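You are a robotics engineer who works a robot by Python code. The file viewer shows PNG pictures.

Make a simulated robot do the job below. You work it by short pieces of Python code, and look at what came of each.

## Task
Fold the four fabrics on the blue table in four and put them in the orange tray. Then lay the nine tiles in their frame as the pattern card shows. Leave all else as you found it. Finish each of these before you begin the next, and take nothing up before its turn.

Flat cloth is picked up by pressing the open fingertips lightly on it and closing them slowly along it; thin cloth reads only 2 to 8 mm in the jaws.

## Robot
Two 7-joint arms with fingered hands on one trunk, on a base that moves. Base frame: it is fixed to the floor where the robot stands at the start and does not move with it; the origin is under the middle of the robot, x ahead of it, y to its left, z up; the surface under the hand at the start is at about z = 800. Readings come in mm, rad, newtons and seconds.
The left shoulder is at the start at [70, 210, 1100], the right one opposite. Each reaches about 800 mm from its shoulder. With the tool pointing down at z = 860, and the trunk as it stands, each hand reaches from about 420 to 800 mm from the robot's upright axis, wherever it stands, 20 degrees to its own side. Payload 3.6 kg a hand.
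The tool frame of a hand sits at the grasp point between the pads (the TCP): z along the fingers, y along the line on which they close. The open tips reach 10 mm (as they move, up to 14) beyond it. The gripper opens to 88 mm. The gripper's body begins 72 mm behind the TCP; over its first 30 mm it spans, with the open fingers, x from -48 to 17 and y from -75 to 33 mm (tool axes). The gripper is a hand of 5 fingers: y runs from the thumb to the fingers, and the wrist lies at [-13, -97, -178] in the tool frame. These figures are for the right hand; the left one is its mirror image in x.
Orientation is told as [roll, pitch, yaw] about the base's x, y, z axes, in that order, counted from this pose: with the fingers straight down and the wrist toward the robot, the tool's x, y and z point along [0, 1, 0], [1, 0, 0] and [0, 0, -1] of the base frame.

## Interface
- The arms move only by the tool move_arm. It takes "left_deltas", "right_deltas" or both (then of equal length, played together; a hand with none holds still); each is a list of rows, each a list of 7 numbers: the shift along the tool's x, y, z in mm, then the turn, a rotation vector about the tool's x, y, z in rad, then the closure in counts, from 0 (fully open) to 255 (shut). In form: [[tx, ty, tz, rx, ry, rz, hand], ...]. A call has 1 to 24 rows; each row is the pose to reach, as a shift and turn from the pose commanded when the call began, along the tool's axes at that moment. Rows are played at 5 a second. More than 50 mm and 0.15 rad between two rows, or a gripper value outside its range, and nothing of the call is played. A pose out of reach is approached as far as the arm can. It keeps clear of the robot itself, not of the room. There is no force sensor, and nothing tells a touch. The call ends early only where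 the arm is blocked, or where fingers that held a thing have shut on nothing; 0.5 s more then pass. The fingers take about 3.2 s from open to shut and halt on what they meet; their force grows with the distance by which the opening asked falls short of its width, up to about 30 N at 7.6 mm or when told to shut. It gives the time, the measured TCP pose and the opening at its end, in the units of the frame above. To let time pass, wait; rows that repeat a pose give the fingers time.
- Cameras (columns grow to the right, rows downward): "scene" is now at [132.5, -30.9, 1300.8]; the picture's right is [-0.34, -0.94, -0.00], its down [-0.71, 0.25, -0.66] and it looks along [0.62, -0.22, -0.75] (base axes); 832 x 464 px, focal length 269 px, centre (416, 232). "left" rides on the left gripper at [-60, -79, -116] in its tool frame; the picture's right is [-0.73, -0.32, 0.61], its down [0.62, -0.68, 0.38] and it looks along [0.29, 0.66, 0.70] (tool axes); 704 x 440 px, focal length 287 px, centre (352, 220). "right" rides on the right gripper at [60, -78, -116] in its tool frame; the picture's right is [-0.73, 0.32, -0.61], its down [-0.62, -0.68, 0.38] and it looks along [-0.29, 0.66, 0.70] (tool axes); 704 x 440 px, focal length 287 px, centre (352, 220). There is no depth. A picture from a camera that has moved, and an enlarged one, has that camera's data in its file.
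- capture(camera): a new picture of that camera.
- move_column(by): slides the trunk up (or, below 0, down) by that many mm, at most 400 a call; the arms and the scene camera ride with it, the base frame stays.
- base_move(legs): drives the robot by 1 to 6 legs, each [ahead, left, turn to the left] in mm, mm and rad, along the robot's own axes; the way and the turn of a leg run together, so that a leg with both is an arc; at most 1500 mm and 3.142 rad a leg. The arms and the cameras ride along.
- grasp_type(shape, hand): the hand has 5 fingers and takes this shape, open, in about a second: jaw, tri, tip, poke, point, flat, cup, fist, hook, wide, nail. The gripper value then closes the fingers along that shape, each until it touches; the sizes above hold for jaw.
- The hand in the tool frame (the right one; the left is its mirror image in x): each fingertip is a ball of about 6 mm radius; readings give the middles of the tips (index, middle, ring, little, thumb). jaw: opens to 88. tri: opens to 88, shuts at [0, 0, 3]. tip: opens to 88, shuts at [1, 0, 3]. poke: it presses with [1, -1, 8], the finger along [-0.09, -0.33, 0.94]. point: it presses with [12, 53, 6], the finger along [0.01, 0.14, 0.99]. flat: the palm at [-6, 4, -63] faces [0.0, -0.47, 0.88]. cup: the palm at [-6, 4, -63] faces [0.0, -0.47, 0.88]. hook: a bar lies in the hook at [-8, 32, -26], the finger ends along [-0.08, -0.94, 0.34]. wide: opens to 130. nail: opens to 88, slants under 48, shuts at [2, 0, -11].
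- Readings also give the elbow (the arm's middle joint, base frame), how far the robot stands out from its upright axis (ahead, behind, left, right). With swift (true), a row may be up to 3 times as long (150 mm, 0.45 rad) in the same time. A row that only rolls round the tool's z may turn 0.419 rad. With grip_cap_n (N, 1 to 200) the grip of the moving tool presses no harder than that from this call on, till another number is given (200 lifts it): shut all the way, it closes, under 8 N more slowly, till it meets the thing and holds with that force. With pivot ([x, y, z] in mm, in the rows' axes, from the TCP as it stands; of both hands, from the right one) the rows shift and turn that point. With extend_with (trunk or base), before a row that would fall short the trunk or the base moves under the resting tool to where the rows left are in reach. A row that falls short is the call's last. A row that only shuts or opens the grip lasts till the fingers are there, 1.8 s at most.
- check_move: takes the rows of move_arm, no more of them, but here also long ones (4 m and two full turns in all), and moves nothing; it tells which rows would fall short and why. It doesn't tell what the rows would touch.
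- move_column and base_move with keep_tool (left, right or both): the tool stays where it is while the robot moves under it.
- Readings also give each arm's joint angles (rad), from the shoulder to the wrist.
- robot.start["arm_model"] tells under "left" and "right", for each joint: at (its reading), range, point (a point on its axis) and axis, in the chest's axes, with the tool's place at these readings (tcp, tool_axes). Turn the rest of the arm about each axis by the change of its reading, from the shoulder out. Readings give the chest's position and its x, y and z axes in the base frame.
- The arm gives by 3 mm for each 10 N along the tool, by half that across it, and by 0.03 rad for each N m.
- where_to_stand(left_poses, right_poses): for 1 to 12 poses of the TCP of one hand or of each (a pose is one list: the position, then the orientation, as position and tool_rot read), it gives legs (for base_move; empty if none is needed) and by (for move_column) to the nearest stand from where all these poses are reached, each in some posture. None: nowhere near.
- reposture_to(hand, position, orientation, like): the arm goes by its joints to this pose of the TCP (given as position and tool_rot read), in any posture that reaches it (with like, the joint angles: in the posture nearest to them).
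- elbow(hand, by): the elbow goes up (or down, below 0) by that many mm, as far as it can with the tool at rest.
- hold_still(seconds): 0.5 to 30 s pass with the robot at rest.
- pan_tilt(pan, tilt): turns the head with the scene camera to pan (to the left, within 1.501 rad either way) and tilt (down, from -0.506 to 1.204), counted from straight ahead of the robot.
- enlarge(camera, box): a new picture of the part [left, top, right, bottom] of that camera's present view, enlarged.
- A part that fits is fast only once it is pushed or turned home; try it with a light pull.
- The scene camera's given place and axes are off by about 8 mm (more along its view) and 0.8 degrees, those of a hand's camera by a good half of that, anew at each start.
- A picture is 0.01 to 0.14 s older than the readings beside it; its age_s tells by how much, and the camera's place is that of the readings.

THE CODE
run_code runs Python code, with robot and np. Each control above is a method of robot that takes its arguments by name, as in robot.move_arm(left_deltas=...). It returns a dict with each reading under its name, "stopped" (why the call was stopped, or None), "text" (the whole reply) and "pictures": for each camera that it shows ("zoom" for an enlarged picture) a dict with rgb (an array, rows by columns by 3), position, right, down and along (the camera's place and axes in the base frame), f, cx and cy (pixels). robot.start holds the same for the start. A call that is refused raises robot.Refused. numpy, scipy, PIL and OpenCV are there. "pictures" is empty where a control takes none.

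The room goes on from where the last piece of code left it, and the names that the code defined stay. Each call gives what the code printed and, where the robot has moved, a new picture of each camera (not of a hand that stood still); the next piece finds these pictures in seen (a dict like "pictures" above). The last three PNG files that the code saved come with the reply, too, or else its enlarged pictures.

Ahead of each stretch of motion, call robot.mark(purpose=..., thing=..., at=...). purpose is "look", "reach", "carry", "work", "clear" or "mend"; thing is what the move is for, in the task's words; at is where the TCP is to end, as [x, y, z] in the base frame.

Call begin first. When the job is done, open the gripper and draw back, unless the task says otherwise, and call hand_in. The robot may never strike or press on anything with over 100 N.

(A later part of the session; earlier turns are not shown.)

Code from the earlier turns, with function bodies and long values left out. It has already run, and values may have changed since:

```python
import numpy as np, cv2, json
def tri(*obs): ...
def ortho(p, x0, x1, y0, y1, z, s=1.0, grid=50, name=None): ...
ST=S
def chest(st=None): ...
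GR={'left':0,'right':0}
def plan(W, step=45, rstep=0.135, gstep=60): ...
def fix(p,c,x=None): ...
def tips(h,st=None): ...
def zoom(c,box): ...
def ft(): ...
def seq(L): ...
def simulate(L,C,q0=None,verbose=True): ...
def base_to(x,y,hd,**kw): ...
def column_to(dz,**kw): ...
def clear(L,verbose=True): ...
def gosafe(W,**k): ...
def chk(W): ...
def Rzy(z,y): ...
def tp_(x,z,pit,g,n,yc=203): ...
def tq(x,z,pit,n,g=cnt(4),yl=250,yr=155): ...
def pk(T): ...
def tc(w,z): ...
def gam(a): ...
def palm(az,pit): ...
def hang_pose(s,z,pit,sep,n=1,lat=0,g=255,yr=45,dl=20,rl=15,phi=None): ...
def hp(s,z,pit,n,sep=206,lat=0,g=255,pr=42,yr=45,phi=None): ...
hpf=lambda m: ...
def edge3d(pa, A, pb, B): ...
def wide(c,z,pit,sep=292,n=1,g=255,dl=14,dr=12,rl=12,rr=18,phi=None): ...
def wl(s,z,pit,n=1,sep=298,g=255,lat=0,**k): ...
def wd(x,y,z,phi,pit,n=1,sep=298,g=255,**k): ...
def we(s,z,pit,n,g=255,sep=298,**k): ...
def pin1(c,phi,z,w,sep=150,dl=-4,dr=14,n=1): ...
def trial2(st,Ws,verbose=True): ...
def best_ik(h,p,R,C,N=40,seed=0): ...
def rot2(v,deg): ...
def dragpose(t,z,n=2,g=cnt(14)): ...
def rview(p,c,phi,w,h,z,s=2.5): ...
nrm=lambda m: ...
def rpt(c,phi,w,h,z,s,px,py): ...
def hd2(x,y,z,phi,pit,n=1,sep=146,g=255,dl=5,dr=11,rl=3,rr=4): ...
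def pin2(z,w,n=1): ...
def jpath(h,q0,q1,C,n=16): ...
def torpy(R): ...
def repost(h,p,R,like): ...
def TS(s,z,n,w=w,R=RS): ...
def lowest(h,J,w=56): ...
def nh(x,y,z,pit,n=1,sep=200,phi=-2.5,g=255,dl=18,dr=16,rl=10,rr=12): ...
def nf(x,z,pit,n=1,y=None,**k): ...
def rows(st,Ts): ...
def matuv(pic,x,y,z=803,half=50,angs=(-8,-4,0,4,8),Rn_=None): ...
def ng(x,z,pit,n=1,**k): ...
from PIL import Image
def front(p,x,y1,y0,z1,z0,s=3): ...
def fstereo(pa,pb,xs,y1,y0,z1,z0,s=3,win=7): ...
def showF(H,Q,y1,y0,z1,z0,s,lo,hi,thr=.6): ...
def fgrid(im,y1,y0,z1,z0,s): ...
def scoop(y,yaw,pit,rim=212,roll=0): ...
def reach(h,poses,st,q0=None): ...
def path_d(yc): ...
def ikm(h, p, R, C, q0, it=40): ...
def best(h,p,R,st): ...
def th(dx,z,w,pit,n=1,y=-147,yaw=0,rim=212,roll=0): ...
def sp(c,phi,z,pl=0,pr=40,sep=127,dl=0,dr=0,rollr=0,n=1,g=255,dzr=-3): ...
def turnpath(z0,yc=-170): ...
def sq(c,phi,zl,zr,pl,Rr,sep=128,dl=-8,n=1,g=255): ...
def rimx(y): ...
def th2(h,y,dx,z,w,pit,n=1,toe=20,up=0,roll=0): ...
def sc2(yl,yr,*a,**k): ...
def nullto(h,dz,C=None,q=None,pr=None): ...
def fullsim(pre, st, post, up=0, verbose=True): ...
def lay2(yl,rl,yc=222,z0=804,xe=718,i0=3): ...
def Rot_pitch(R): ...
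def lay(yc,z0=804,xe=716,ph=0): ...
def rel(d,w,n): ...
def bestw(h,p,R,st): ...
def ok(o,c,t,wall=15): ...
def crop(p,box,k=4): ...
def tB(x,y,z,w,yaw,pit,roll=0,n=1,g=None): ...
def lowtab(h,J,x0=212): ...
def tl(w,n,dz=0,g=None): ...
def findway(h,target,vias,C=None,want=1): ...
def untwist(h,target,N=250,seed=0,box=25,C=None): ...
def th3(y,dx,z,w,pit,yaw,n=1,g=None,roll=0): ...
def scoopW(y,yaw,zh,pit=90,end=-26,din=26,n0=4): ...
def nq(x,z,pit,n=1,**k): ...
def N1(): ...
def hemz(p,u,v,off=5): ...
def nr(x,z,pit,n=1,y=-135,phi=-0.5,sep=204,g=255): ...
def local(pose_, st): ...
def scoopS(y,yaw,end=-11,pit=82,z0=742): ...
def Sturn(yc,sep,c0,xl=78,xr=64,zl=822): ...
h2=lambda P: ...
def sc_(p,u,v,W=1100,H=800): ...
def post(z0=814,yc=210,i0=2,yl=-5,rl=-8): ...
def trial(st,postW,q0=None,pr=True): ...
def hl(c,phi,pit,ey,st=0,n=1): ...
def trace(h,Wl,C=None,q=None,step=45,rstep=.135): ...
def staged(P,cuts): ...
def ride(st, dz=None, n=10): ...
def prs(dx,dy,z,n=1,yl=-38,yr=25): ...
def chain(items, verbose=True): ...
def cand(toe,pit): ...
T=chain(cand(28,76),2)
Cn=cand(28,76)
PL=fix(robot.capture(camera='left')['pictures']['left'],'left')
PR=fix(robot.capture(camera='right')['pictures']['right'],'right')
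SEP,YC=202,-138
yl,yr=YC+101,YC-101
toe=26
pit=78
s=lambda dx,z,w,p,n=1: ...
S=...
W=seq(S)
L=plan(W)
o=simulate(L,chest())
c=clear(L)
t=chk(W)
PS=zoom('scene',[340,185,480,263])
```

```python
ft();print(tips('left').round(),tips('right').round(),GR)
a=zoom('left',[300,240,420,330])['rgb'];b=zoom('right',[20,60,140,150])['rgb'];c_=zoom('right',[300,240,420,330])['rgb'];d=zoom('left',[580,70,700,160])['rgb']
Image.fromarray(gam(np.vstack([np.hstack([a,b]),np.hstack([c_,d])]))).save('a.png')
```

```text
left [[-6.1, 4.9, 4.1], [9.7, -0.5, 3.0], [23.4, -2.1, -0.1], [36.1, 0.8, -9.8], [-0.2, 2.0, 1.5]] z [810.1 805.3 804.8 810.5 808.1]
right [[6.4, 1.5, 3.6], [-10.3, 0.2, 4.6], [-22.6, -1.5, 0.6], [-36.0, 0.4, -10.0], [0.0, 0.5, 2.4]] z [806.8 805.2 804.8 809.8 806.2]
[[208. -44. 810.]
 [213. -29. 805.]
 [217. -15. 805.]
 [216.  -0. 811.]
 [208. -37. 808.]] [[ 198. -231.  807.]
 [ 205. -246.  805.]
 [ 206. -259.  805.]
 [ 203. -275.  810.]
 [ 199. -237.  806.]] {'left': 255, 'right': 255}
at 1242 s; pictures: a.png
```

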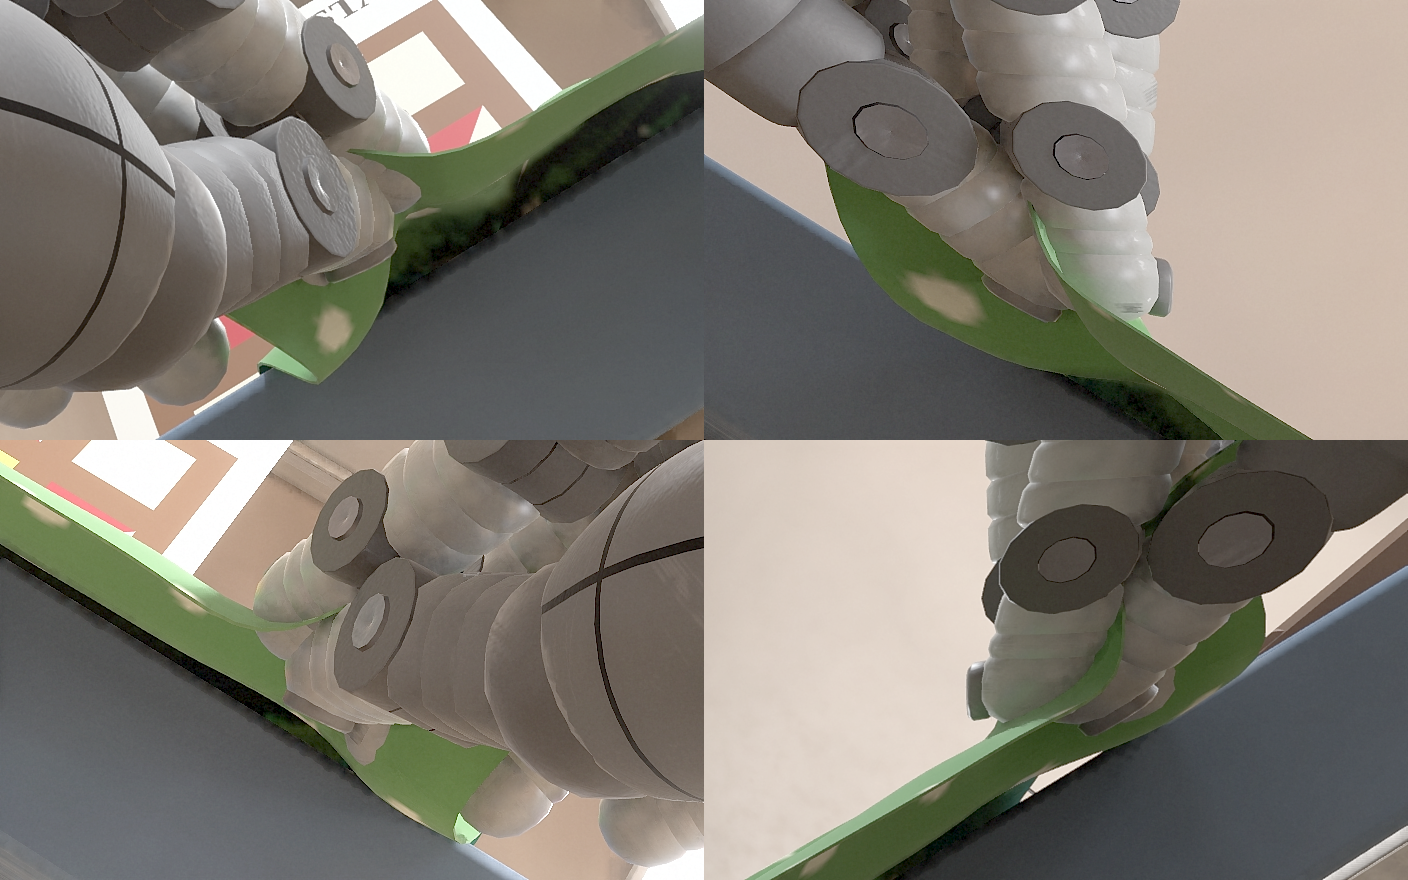

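```python
def liftc(toe,z2=900):
    return [nh(203,YC,825,70,n=2,sep=202,phi=-3,dl=toe,dr=toe,rl=1,rr=1),nh(222,YC,865,60,sep=202,phi=-3,dl=toe,dr=toe,rl=3,rr=3),nh(240,YC,z2,46,sep=202,phi=-3,dl=toe-3,dr=toe-4,rl=7,rr=8)]
for toe in (20,26,32):
    print(toe);T=chain(liftc(toe)+[('stand',(-270,YC,-3,235)),nh(205,YC,1155,46,sep=202)]+N1())
    print([(T[h][:10,4].round(1).tolist(),T[h][:10,5].round(2).tolist()) for h in T])
```

```text
20
left err 19 mg 0.03 min|q6| 0.00 q5 range -0.3 0.7 crossings 1 end [ 0.6  0.2 -0.5  1.   0.7 -0.4 -0.3] wall 255 hands 106
right err 7 mg 0.03 min|q6| 0.00 q5 range -0.4 0.5 crossings 1 end [ 0.7  0.1 -0.6  0.9  0.5 -0.3 -0. ] wall 744 hands 106
[([-0.2, -0.2, -0.3, -0.3, -0.3, -0.3, -0.3, -0.2, -0.1, -0.0], [0.6, 0.55, 0.5, 0.47, 0.24, 0.0, -0.19, -0.37, -0.54, -0.67]), ([-0.3, -0.3, -0.3, -0.4, -0.4, -0.4, -0.3, -0.3, -0.2, -0.1], [0.59, 0.54, 0.5, 0.48, 0.24, -0.0, -0.2, -0.38, -0.56, -0.69])]
26
left err 19 mg 0.03 min|q6| 0.04 q5 range -0.4 0.7 crossings 1 end [ 0.6  0.2 -0.5  1.   0.7 -0.4 -0.2] wall 242 hands 126
right err 7 mg 0.03 min|q6| 0.05 q5 range -0.4 0.5 crossings 1 end [ 0.7  0.2 -0.6  0.9  0.5 -0.3  0.1] wall 760 hands 126
[([-0.2, -0.3, -0.3, -0.4, -0.4, -0.3, -0.3, -0.2, -0.1, -0.0], [0.6, 0.53, 0.47, 0.43, 0.2, -0.04, -0.23, -0.4, -0.56, -0.67]), ([-0.3, -0.3, -0.4, -0.4, -0.4, -0.4, -0.3, -0.2, -0.1, -0.1], [0.58, 0.52, 0.47, 0.43, 0.19, -0.05, -0.25, -0.43, -0.6, -0.71])]
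32
left err 19 mg 0.03 min|q6| 0.08 q5 range -0.4 0.7 crossings 1 end [ 0.6  0.3 -0.6  1.   0.7 -0.3 -0.1] wall 210 hands 137
right err 7 mg 0.03 min|q6| 0.11 q5 range -0.5 0.5 crossings 1 end [ 0.7  0.2 -0.7  0.9  0.5 -0.3  0.1] wall 778 hands 137
[([-0.2, -0.3, -0.3, -0.4, -0.4, -0.4, -0.4, -0.3, -0.2, -0.0], [0.61, 0.55, 0.49, 0.44, 0.39, 0.16, -0.08, -0.26, -0.43, -0.57]), ([-0.3, -0.3, -0.4, -0.4, -0.5, -0.5, -0.4, -0.3, -0.2, -0.1], [0.59, 0.53, 0.48, 0.43, 0.39, 0.14, -0.11, -0.3, -0.47, -0.62])]
at 1242 s; pictures: none, as the robot has not moved
```

```python
chain(liftc(24)+[('stand',(-270,YC,-3,245)),nh(215,YC,1150,44,sep=202)]+N1())
W=seq(liftc(24));L=plan(W);o=simulate(L,chest());c=clear(L);t=chk(W);print(t)
robot.mark(purpose='work',thing='green fabric: lift it for the first fold',at=[215,YC,1150])
if ok(o,c,t) and gosafe(W) and ST['left_joint angles'][5]<0 and ST['right_joint angles'][5]<0:
    column_to(245);base_to(-270,YC,-3)
    gosafe(seq([nh(215,YC,1150,44,sep=202)]))
```

```text
left err 11 mg 0.03 min|q6| 0.03 q5 range -0.4 0.7 crossings 1 end [ 0.7  0.3 -0.7  0.9  0.7 -0.3 -0.1] wall 244 hands 120
right err 0 mg 0.03 min|q6| 0.04 q5 range -0.4 0.5 crossings 1 end [ 0.7  0.2 -0.6  0.9  0.5 -0.3  0. ] wall 755 hands 120
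left err 0.0 margin 0.27 wall 254 q [-0.18  0.4  -0.33  2.24 -0.08 -0.56  0.21] elbow end [-173.  186.  893.]
right err 0.0 margin 0.29 wall 717 q [-0.16  0.28 -0.39  2.22 -0.14 -0.58  0.18] elbow end [-202. -417.  882.]
{'left': {'card': 368, 'tray': 380, 'wall': 382}, 'right': {'card': 379, 'tray': 494, 'wall': 689}, 'hands': 120}
every row is in reach
["left joints allow a turn about the tool's z of: [4.363, -0.524]", "right joints allow a turn about the tool's z of: [0.349, -4.538]"]
 left p=[245.3 -36.8 899.8] err=[ 0.01  0.34 -0.2 ] rerr=[-0.07  0.23  0.11] w=0.0 elb=[-177.0, 183.0, 893.0] q=[-0.19  0.39 -0.32  2.25 -0.06 -0.55  0.18]
 right p=[ 234.9 -237.8  900. ] err=[0.19 1.06 0.  ] rerr=[-0.25 -0.1   0.15] w=0.0 elb=[-207.0, -407.0, 880.0] q=[-0.18  0.24 -0.37  2.23 -0.12 -0.58  0.12]
 t 1244.3 chest [-233.7, -132.3, 1180.4] stands [490.0, 270.0, 390.0, 340.0] stopped: None
chest [-233.6, -132.4, 1344.5] None
base [-268.9, -137.7, -0.051] stands [500.0, 270.0, 390.0, 340.0] None
["left joints allow a turn about the tool's z of: [4.712, -0.698]", "right joints allow a turn about the tool's z of: [0.349, -5.061]"]
 left p=[ 218.2  -37.8 1150.1] err=[-1.21 -0.7   0.1 ] rerr=[0.02 0.37 0.14] w=0.0 elb=[-155.0, 187.0, 1062.0] q=[-0.    0.43 -0.28  2.43  0.11 -0.91  0.24]
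 right p=[ 208.8 -238.6 1150. ] err=[-1.79  0.3   0.  ] rerr=[ 0.06 -0.02 -0.19] w=0.0 elb=[-181.0, -412.0, 1044.0] q=[ 0.01  0.23 -0.35  2.4   0.04 -0.95  0.15]
 t 1249.7 chest [-266.0, -137.4, 1344.5] stands [500.0, 270.0, 400.0, 330.0] stopped: None
at 1250 s; pictures: scene, right, left
```

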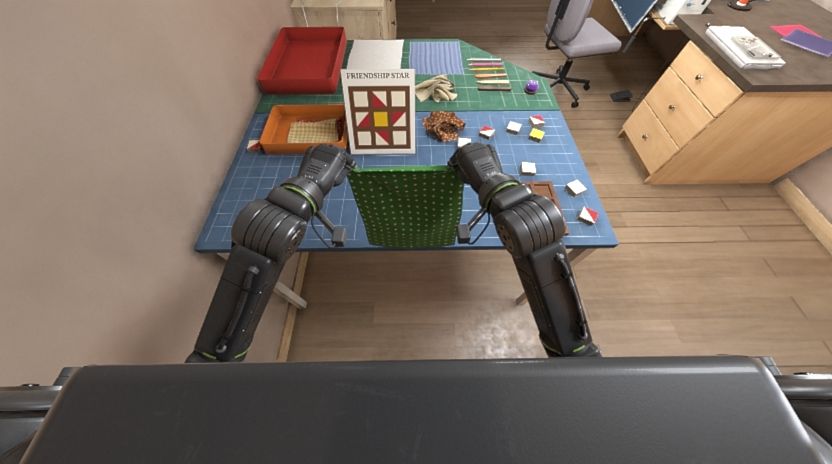

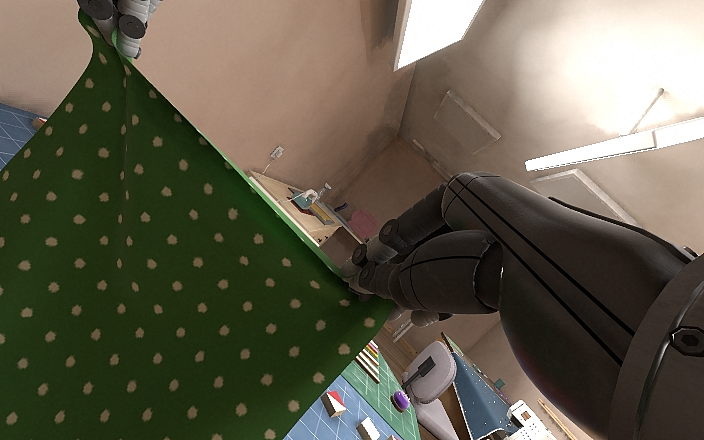

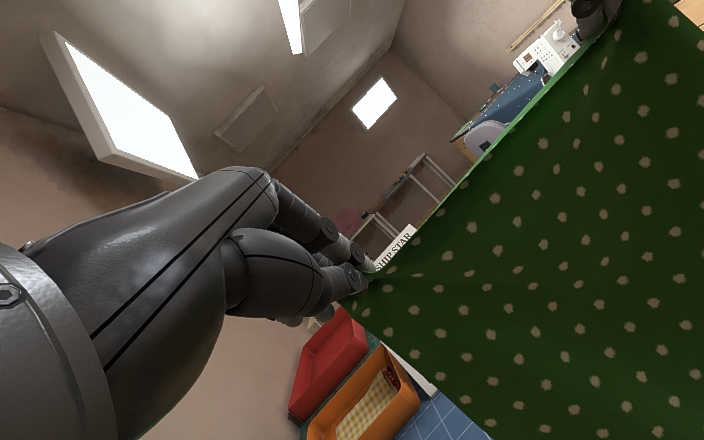

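```python
PT=zoom('scene',[255,100,355,156]);Image.fromarray(PT['rgb']).resize((1248,696),Image.LANCZOS).save('t.png')
Pn=N1()+[nq(440,940,29,n=2)]
W=seq(Pn);L=plan(W);o=simulate(L,chest());c=clear(L);t=chk(W);print(t)
robot.mark(purpose='work',thing='green fabric: first fold',at=[442,-150,940])
if ok(o,c,t): gosafe(W)
PS=zoom('scene',[340,160,480,270]);Image.fromarray(gam(PS['rgb'])).resize((1120,880),Image.LANCZOS).save('a.png')
```

```text
left err 8.3 margin 0.03 wall 249 q [ 0.71  0.25 -0.69  0.86  0.73 -0.27 -0.14] elbow end [  29.  117. 1130.]
right err 0.0 margin 0.03 wall 737 q [ 0.7   0.13 -0.61  0.82  0.59 -0.27 -0.06] elbow end [   6. -384. 1127.]
{'left': {'card': 199, 'tray': 209, 'wall': 399}, 'right': {'card': 217, 'tray': 375, 'wall': 697}, 'hands': 137}
every row is in reach
["left joints allow a turn about the tool's z of: [0.0, -0.698]", "right joints allow a turn about the tool's z of: [0.524, 0.0]"]
 left p=[447.  -49.8 940.9] err=[ 0.07 -1.18  0.9 ] rerr=[-0.16 -0.21  0.18] w=0.0 elb=[26.0, 120.0, 1129.0] q=[ 0.7   0.26 -0.7   0.9   0.71 -0.27 -0.1 ]
 right p=[ 436.5 -249.4  940.5] err=[-0.57  0.98  0.5 ] rerr=[-0.13  0.22  0.14] w=0.0 elb=[2.0, -391.0, 1124.0] q=[ 0.69  0.15 -0.64  0.87  0.52 -0.28  0.04]
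 t 1258.0 chest [-263.6, -137.7, 1344.3] stands [740.0, 270.0, 350.0, 310.0] stopped: None
at 1258 s; pictures: scene, right, left, t.png, a.png
```

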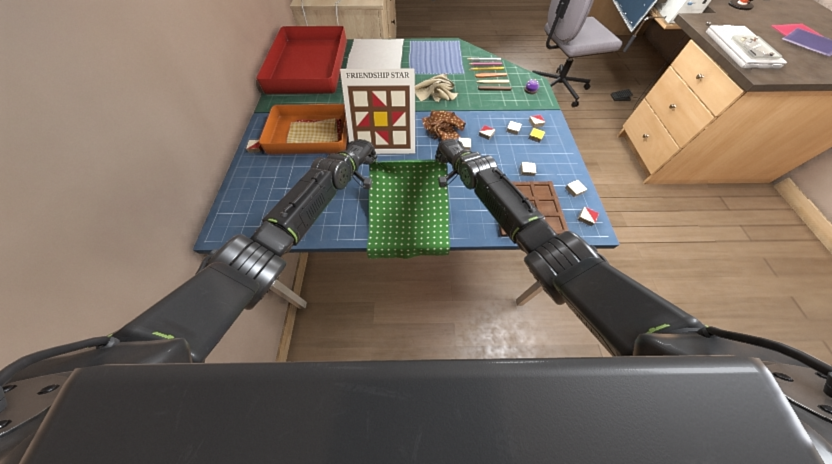

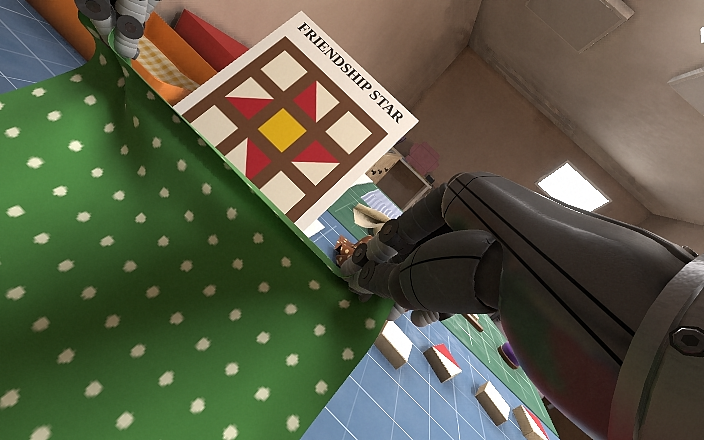

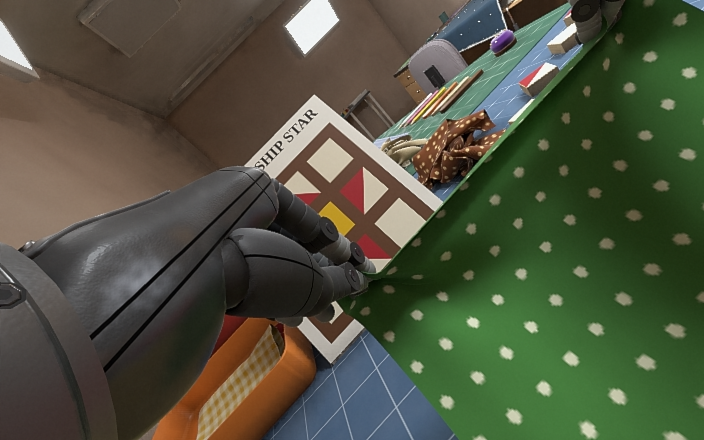

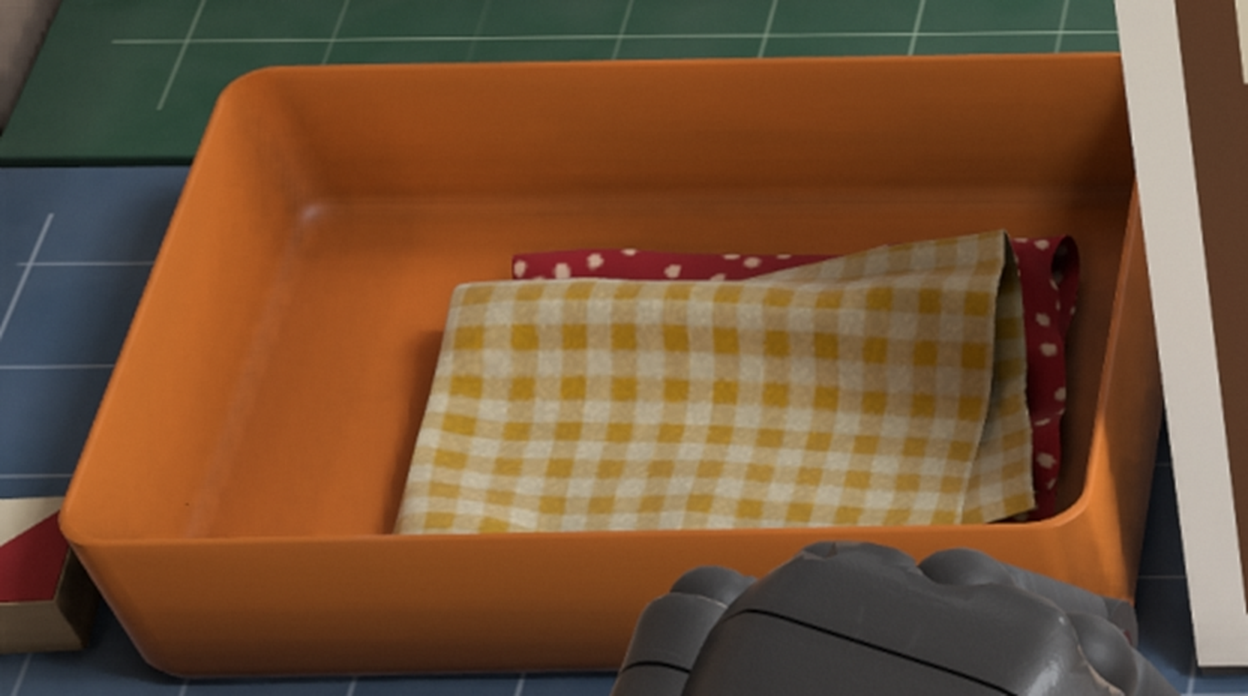

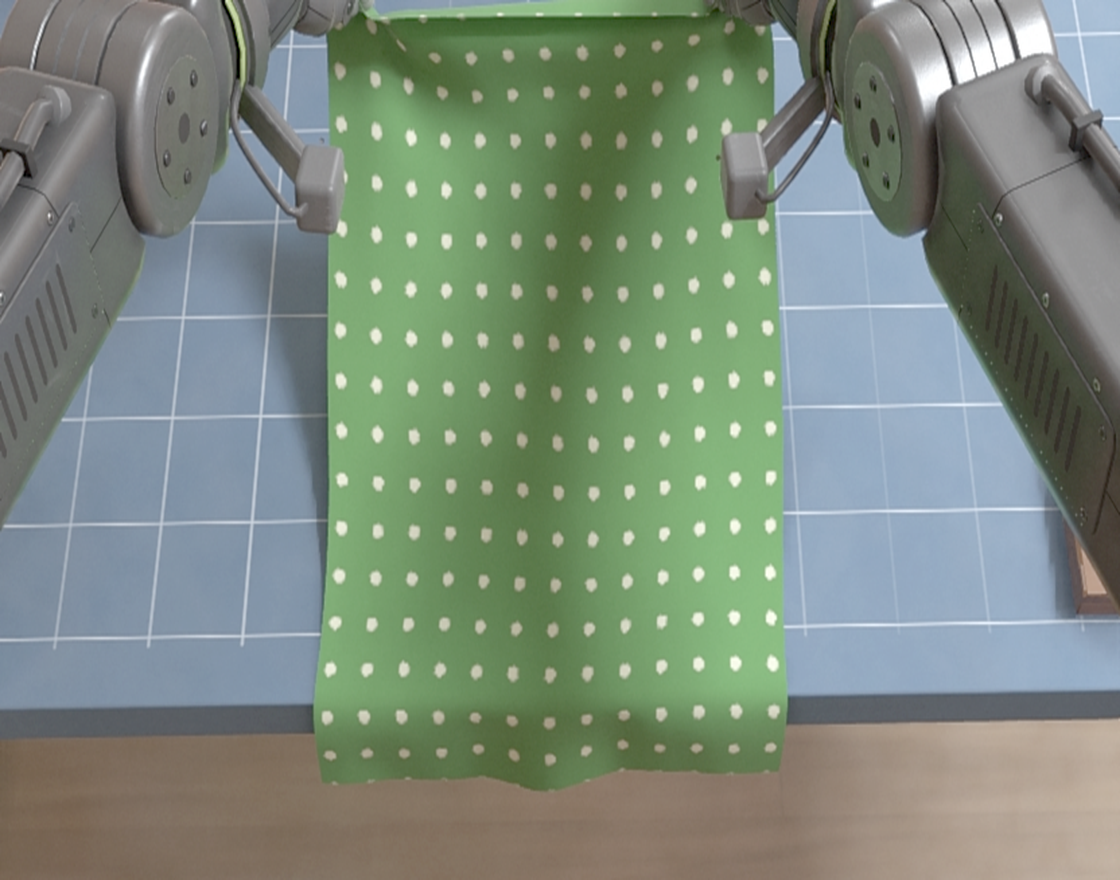

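```python
gosafe(seq([nq(450,947,30,n=3)]))
PS=zoom('scene',[350,200,470,267]);Image.fromarray(gam(PS['rgb'])).resize((1248,696),Image.LANCZOS).save('a.png')
ortho(PS,160,360,-300,20,801,s=3.5,grid=20,name='o1.png');
```

```text
["left joints allow a turn about the tool's z of: [0.0, 0.0]", "right joints allow a turn about the tool's z of: [0.524, 0.0]"]
 left p=[456.8 -49.9 947.3] err=[-0.13 -0.78  0.3 ] rerr=[-0.03 -0.21 -0.24] w=0.0 elb=[33.0, 116.0, 1135.0] q=[ 0.73  0.25 -0.71  0.85  0.74 -0.25 -0.12]
 right p=[ 447.1 -249.6  946.9] err=[ 0.03  1.28 -0.1 ] rerr=[-0.09  0.28 -0.06] w=0.0 elb=[12.0, -389.0, 1134.0] q=[ 0.74  0.15 -0.68  0.81  0.58 -0.24  0.01]
 t 1260.2 chest [-263.8, -137.7, 1344.3] stands [750.0, 270.0, 340.0, 310.0] stopped: None
at 1260 s; pictures: scene, right, left, a.png, o1.png
```

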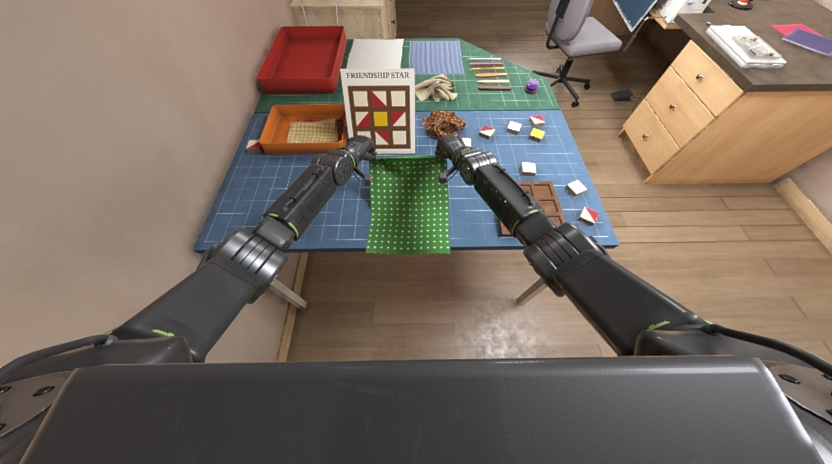

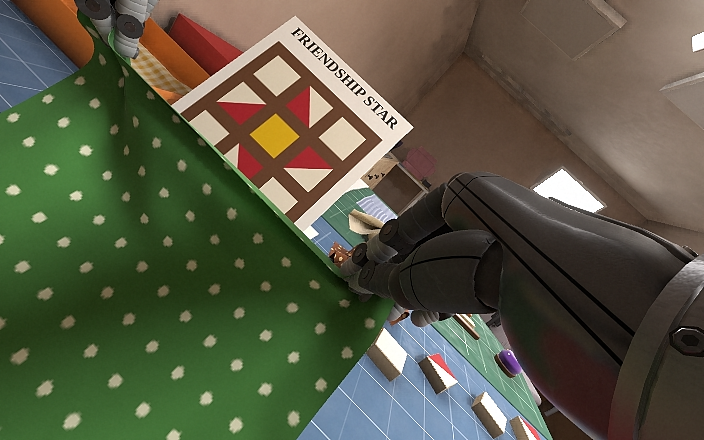

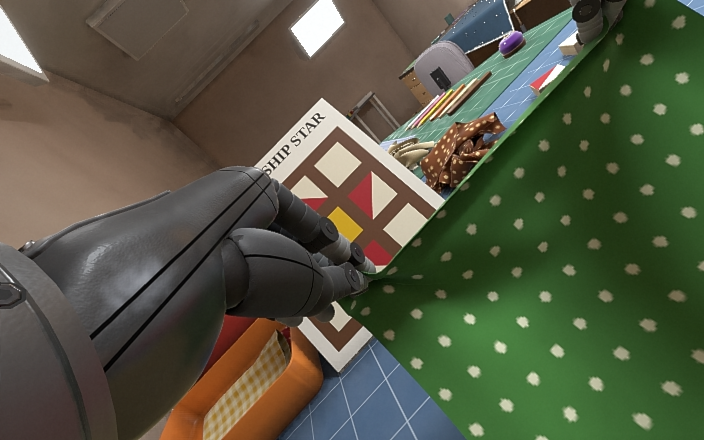

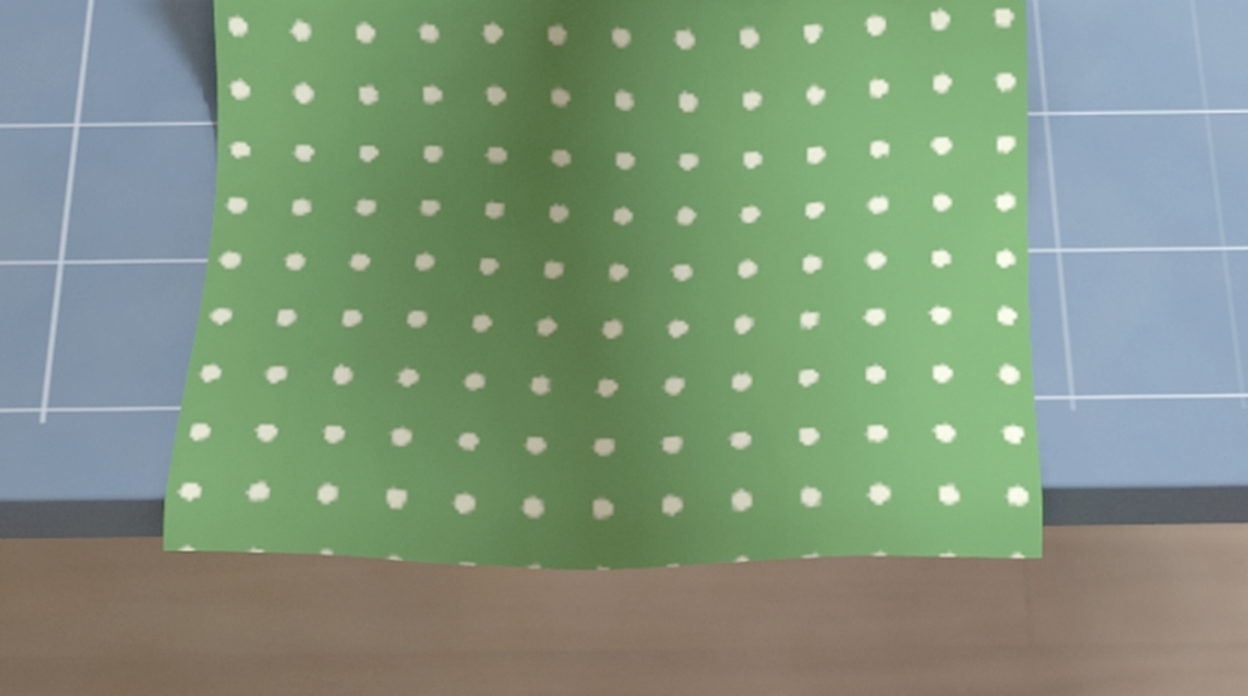

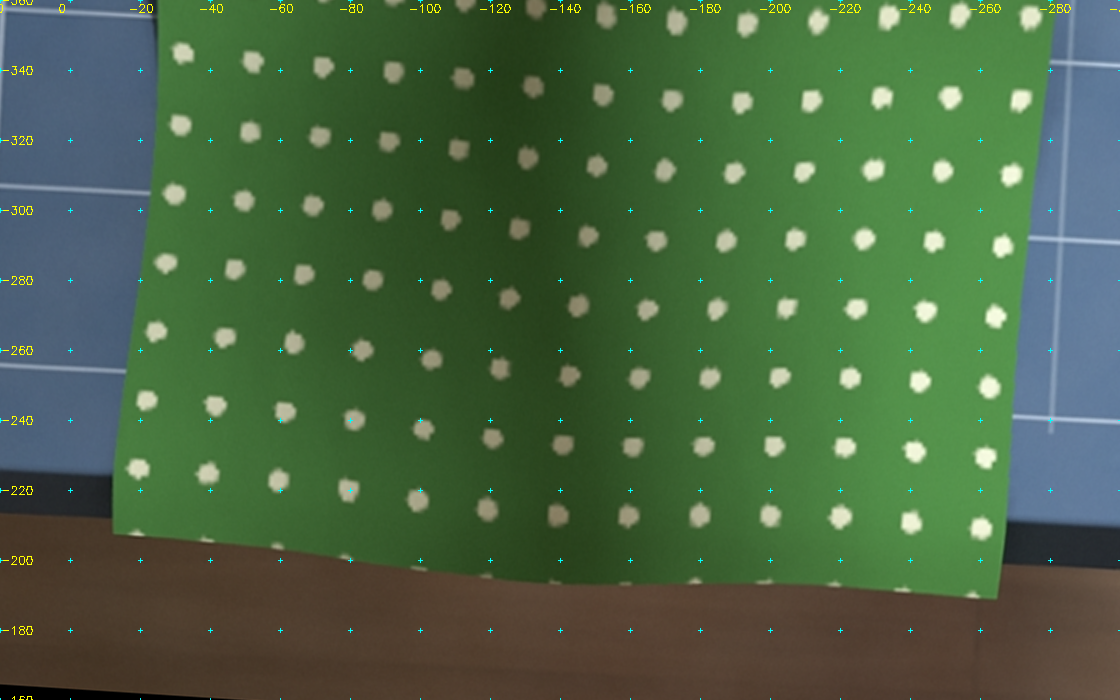

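```python
k=dict(y=-139,phi=-3.6,sep=202)
Pn=[nq(420,968,33),nq(370,964,38),nq(322,930,46),nq(284,897,50),nq(254,876,54,n=2),nr(230,852,57,2,**k),nr(216,832,60,2,**k),nr(211,821,62,2,**k)]
W=seq(Pn);L=plan(W);o=simulate(L,chest());c=clear(L);t=chk(W);print(t,[lowtab(h,L[h]) for h in L]);chain(Pn)
robot.mark(purpose='work',thing='green fabric: first fold',at=[211,-139,821])
if ok(o,c,t): gosafe(W)
PS=zoom('scene',[345,185,475,267]);Image.fromarray(gam(PS['rgb'])).resize((1248,786),Image.LANCZOS).save('a.png')
ortho(PS,160,420,-300,20,803,s=3,grid=20,name='o1.png');
```

```text
left err 0.0 margin 0.56 wall 295 q [-0.03  0.16 -0.38  0.97  0.09  0.78 -0.13] elbow end [-166.  108. 1039.]
right err 0.0 margin 0.43 wall 736 q [-0.04  0.03 -0.3   0.94 -0.03  0.78 -0.1 ] elbow end [-191. -350. 1037.]
{'left': {'card': 230, 'tray': 238, 'wall': 398}, 'right': {'card': 246, 'tray': 392, 'wall': 696}, 'hands': 137}
every row is in reach [806, 811]
left err 0 mg 0.56 min|q6| 0.03 q5 range 0.1 0.5 crossings 1 end [-0.   0.2 -0.4  1.   0.1  0.8 -0.1] wall 295 hands 137
right err 0 mg 0.43 min|q6| 0.03 q5 range -0.0 0.4 crossings 1 end [-0.   0.  -0.3  0.9 -0.   0.8 -0.1] wall 791 hands 137
["left joints allow a turn about the tool's z of: [4.014, -1.047]", "right joints allow a turn about the tool's z of: [0.524, -4.189]"]
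 left p=[215.6 -38.9 821.6] err=[-1.74 -0.7   0.6 ] rerr=[-0.07 -0.04  0.16] w=0.0 elb=[-168.0, 108.0, 1039.0] q=[-0.03  0.17 -0.4   0.97  0.11  0.78 -0.13]
 right p=[ 202.7 -239.2  821.2] err=[-1.96  0.6   0.2 ] rerr=[-0.14  0.18 -0.01] w=0.0 elb=[-194.0, -353.0, 1037.0] q=[-0.04  0.03 -0.31  0.94 -0.01  0.78 -0.11]
 t 1263.9 chest [-266.5, -137.5, 1344.3] stands [490.0, 270.0, 320.0, 270.0] stopped: None
at 1264 s; pictures: scene, right, left, a.png, o1.png
```

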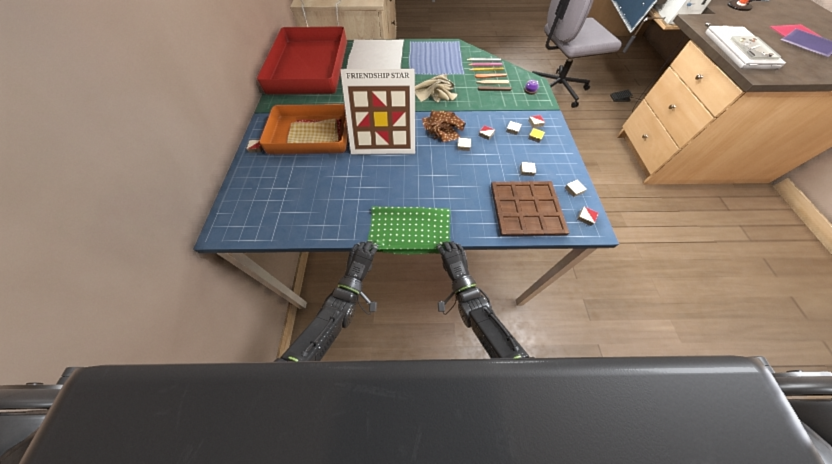

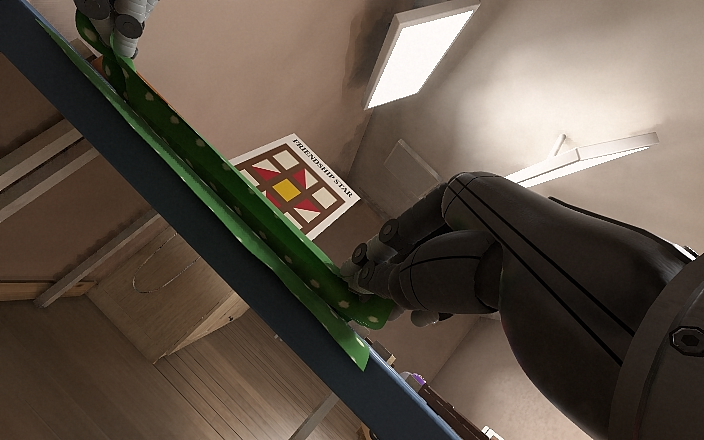

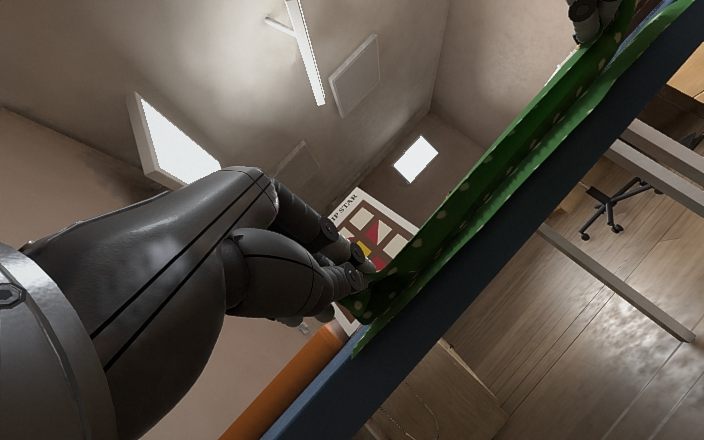

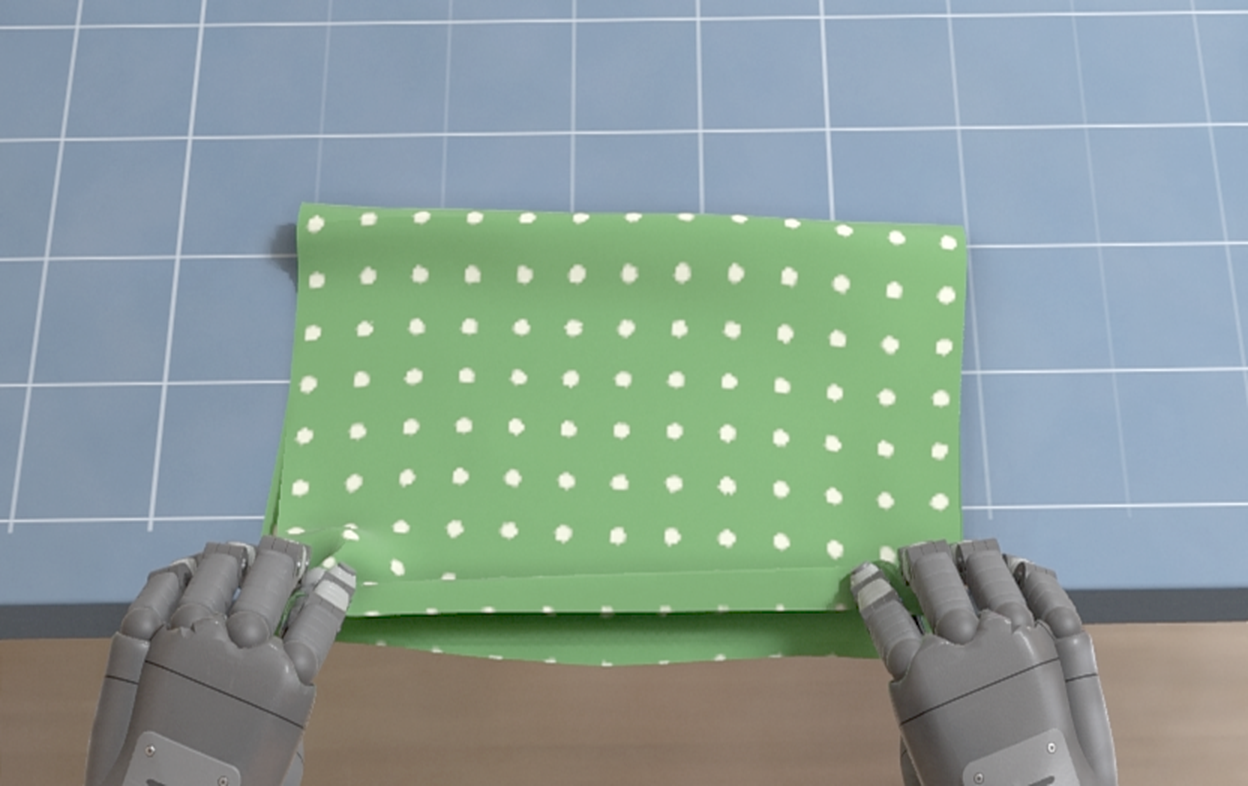

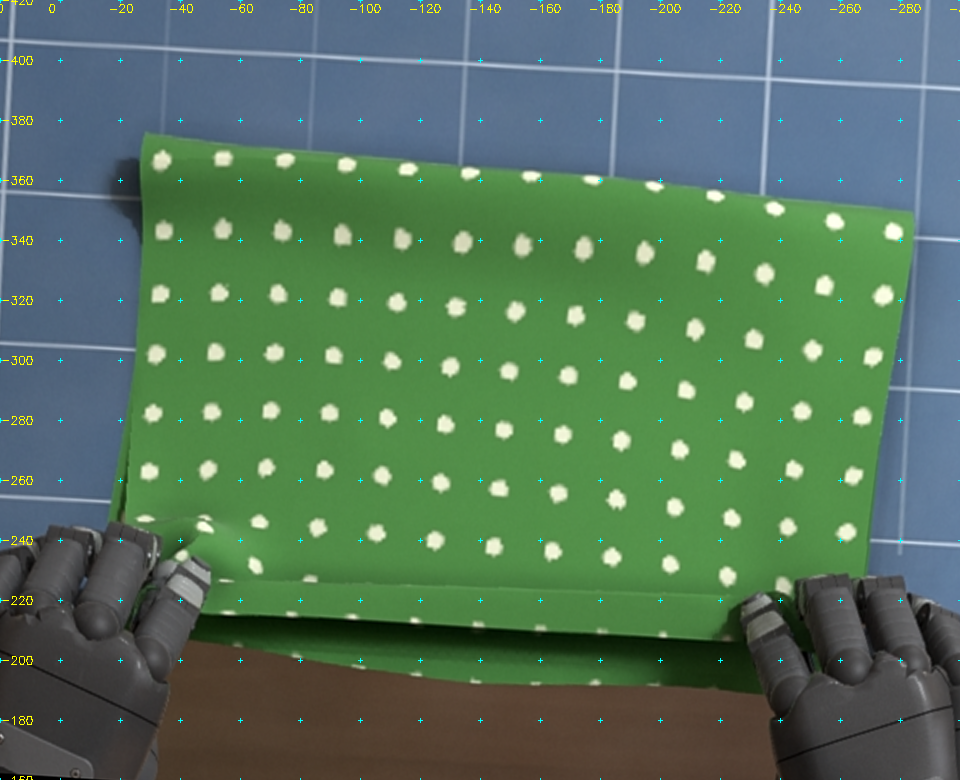

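```python
Pp=[rel([5,0,12],36,7),rel([-25,0,10],44,3),rel([-55,0,10],50,2)]
W=seq(Pp);L=plan(W);o=simulate(L,chest());print([lowtab(h,L[h],218) for h in L])
robot.mark(purpose='clear',thing='green fabric',at=[156,-139,831])
gosafe(W)
PS=zoom('scene',[345,185,475,267]);Image.fromarray(gam(PS['rgb'])).resize((1248,786),Image.LANCZOS).save('a.png')
ortho(PS,160,420,-300,20,803,s=3,grid=20,name='o1.png');
```

```text
left err 0.0 margin 0.57 wall 320 q [-0.21  0.2  -0.37  1.19  0.12  0.75 -0.18] elbow end [-223.  121. 1042.]
right err 0.0 margin 0.43 wall 736 q [-0.23  0.07 -0.31  1.16 -0.01  0.75 -0.14] elbow end [-251. -359. 1040.]
[803, 823]
["left joints allow a turn about the tool's z of: [3.84, -1.047]", "right joints allow a turn about the tool's z of: [0.524, -3.84]"]
 left p=[161.3 -38.4 831.6] err=[-1.04 -0.2   0.6 ] rerr=[0.06 0.05 0.15] w=50.2 elb=[-225.0, 121.0, 1043.0] q=[-0.22  0.2  -0.37  1.19  0.11  0.75 -0.18]
 right p=[ 147.8 -240.2  831.1] err=[-1.86 -0.4   0.1 ] rerr=[-0.02  0.2   0.02] w=49.3 elb=[-253.0, -361.0, 1040.0] q=[-0.23  0.07 -0.31  1.17 -0.01  0.75 -0.14]
 t 1266.8 chest [-267.5, -137.5, 1344.3] stands [450.0, 270.0, 330.0, 280.0] stopped: None
at 1267 s; pictures: scene, right, left, a.png, o1.png
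```

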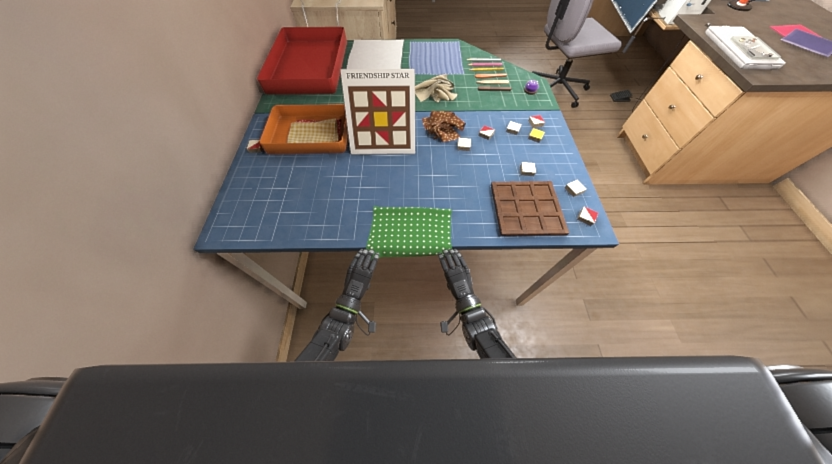

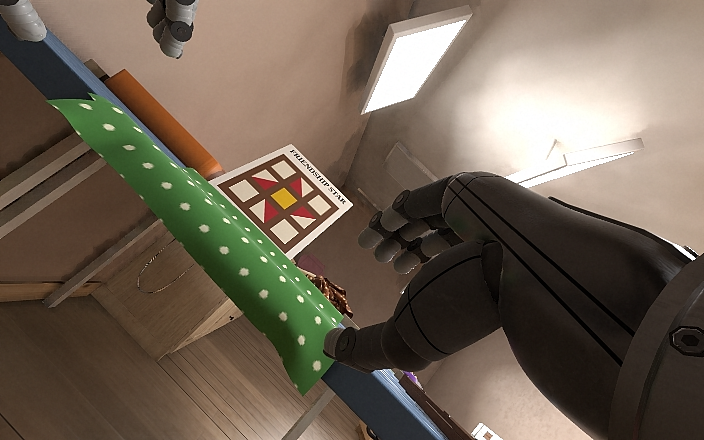

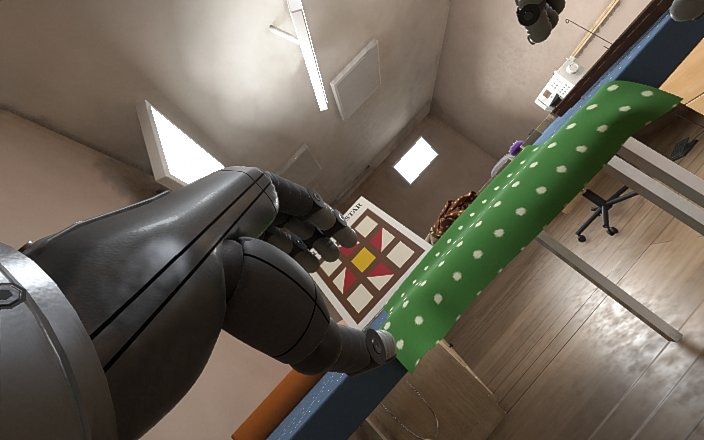

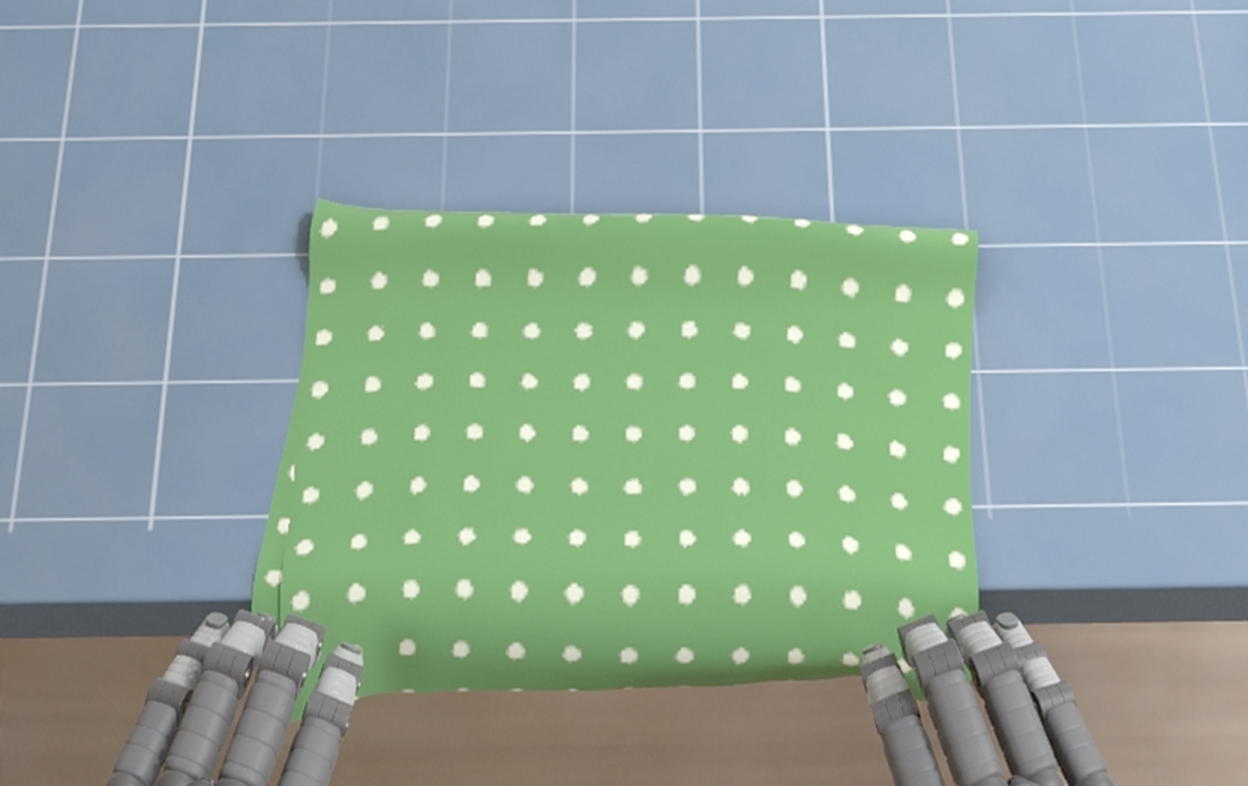

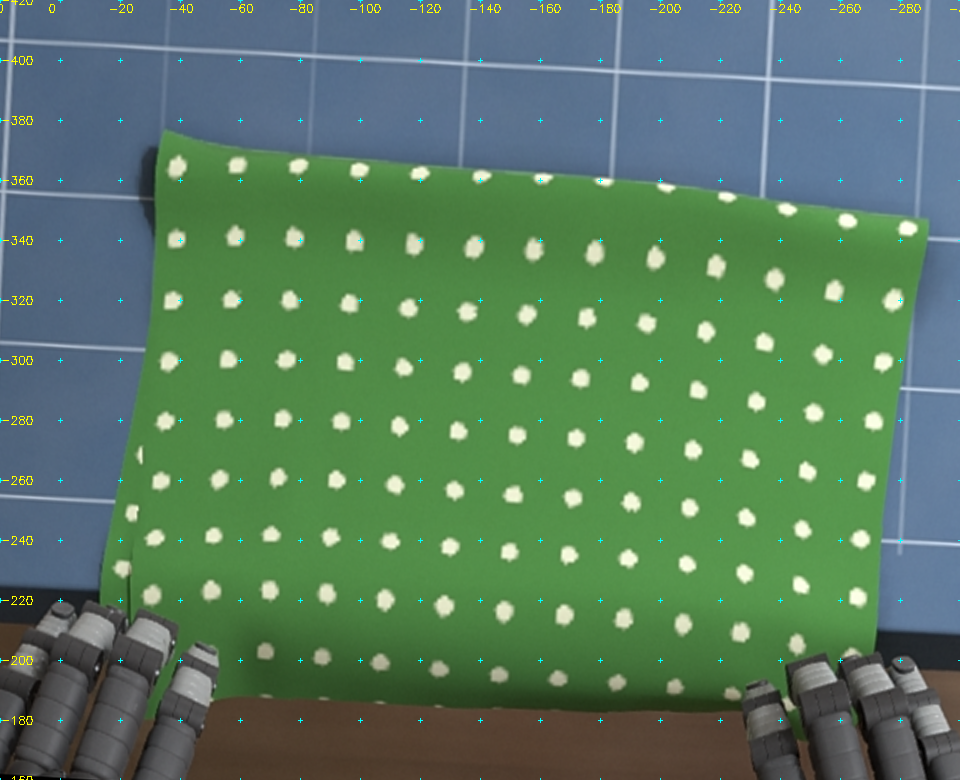

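```python
PL=fix(seen['left'],'left');PR=fix(seen['right'],'right')
print(tri((PL,412,372),(PR,47,101)),tri((PL,683,100),(PR,304,396)))
H,Q=fstereo(PL,PR,np.arange(175,225,1.),0,-280,815,750,s=4,win=8)
Image.fromarray(np.vstack([showF(H,Q,0,-280,815,750,4,175,225,thr=.7)]+[fgrid(gam(front(p,195,0,-280,815,750,4)),0,-280,815,750,4) for p in (PL,PR)])).save('a.png')
```

```text
(array([192.6 , -24.24, 775.98]), [0.2, 0.2]) (array([ 194.04, -269.9 ,  760.52]), [0.2, 0.2])
at 1267 s; pictures: a.png
```

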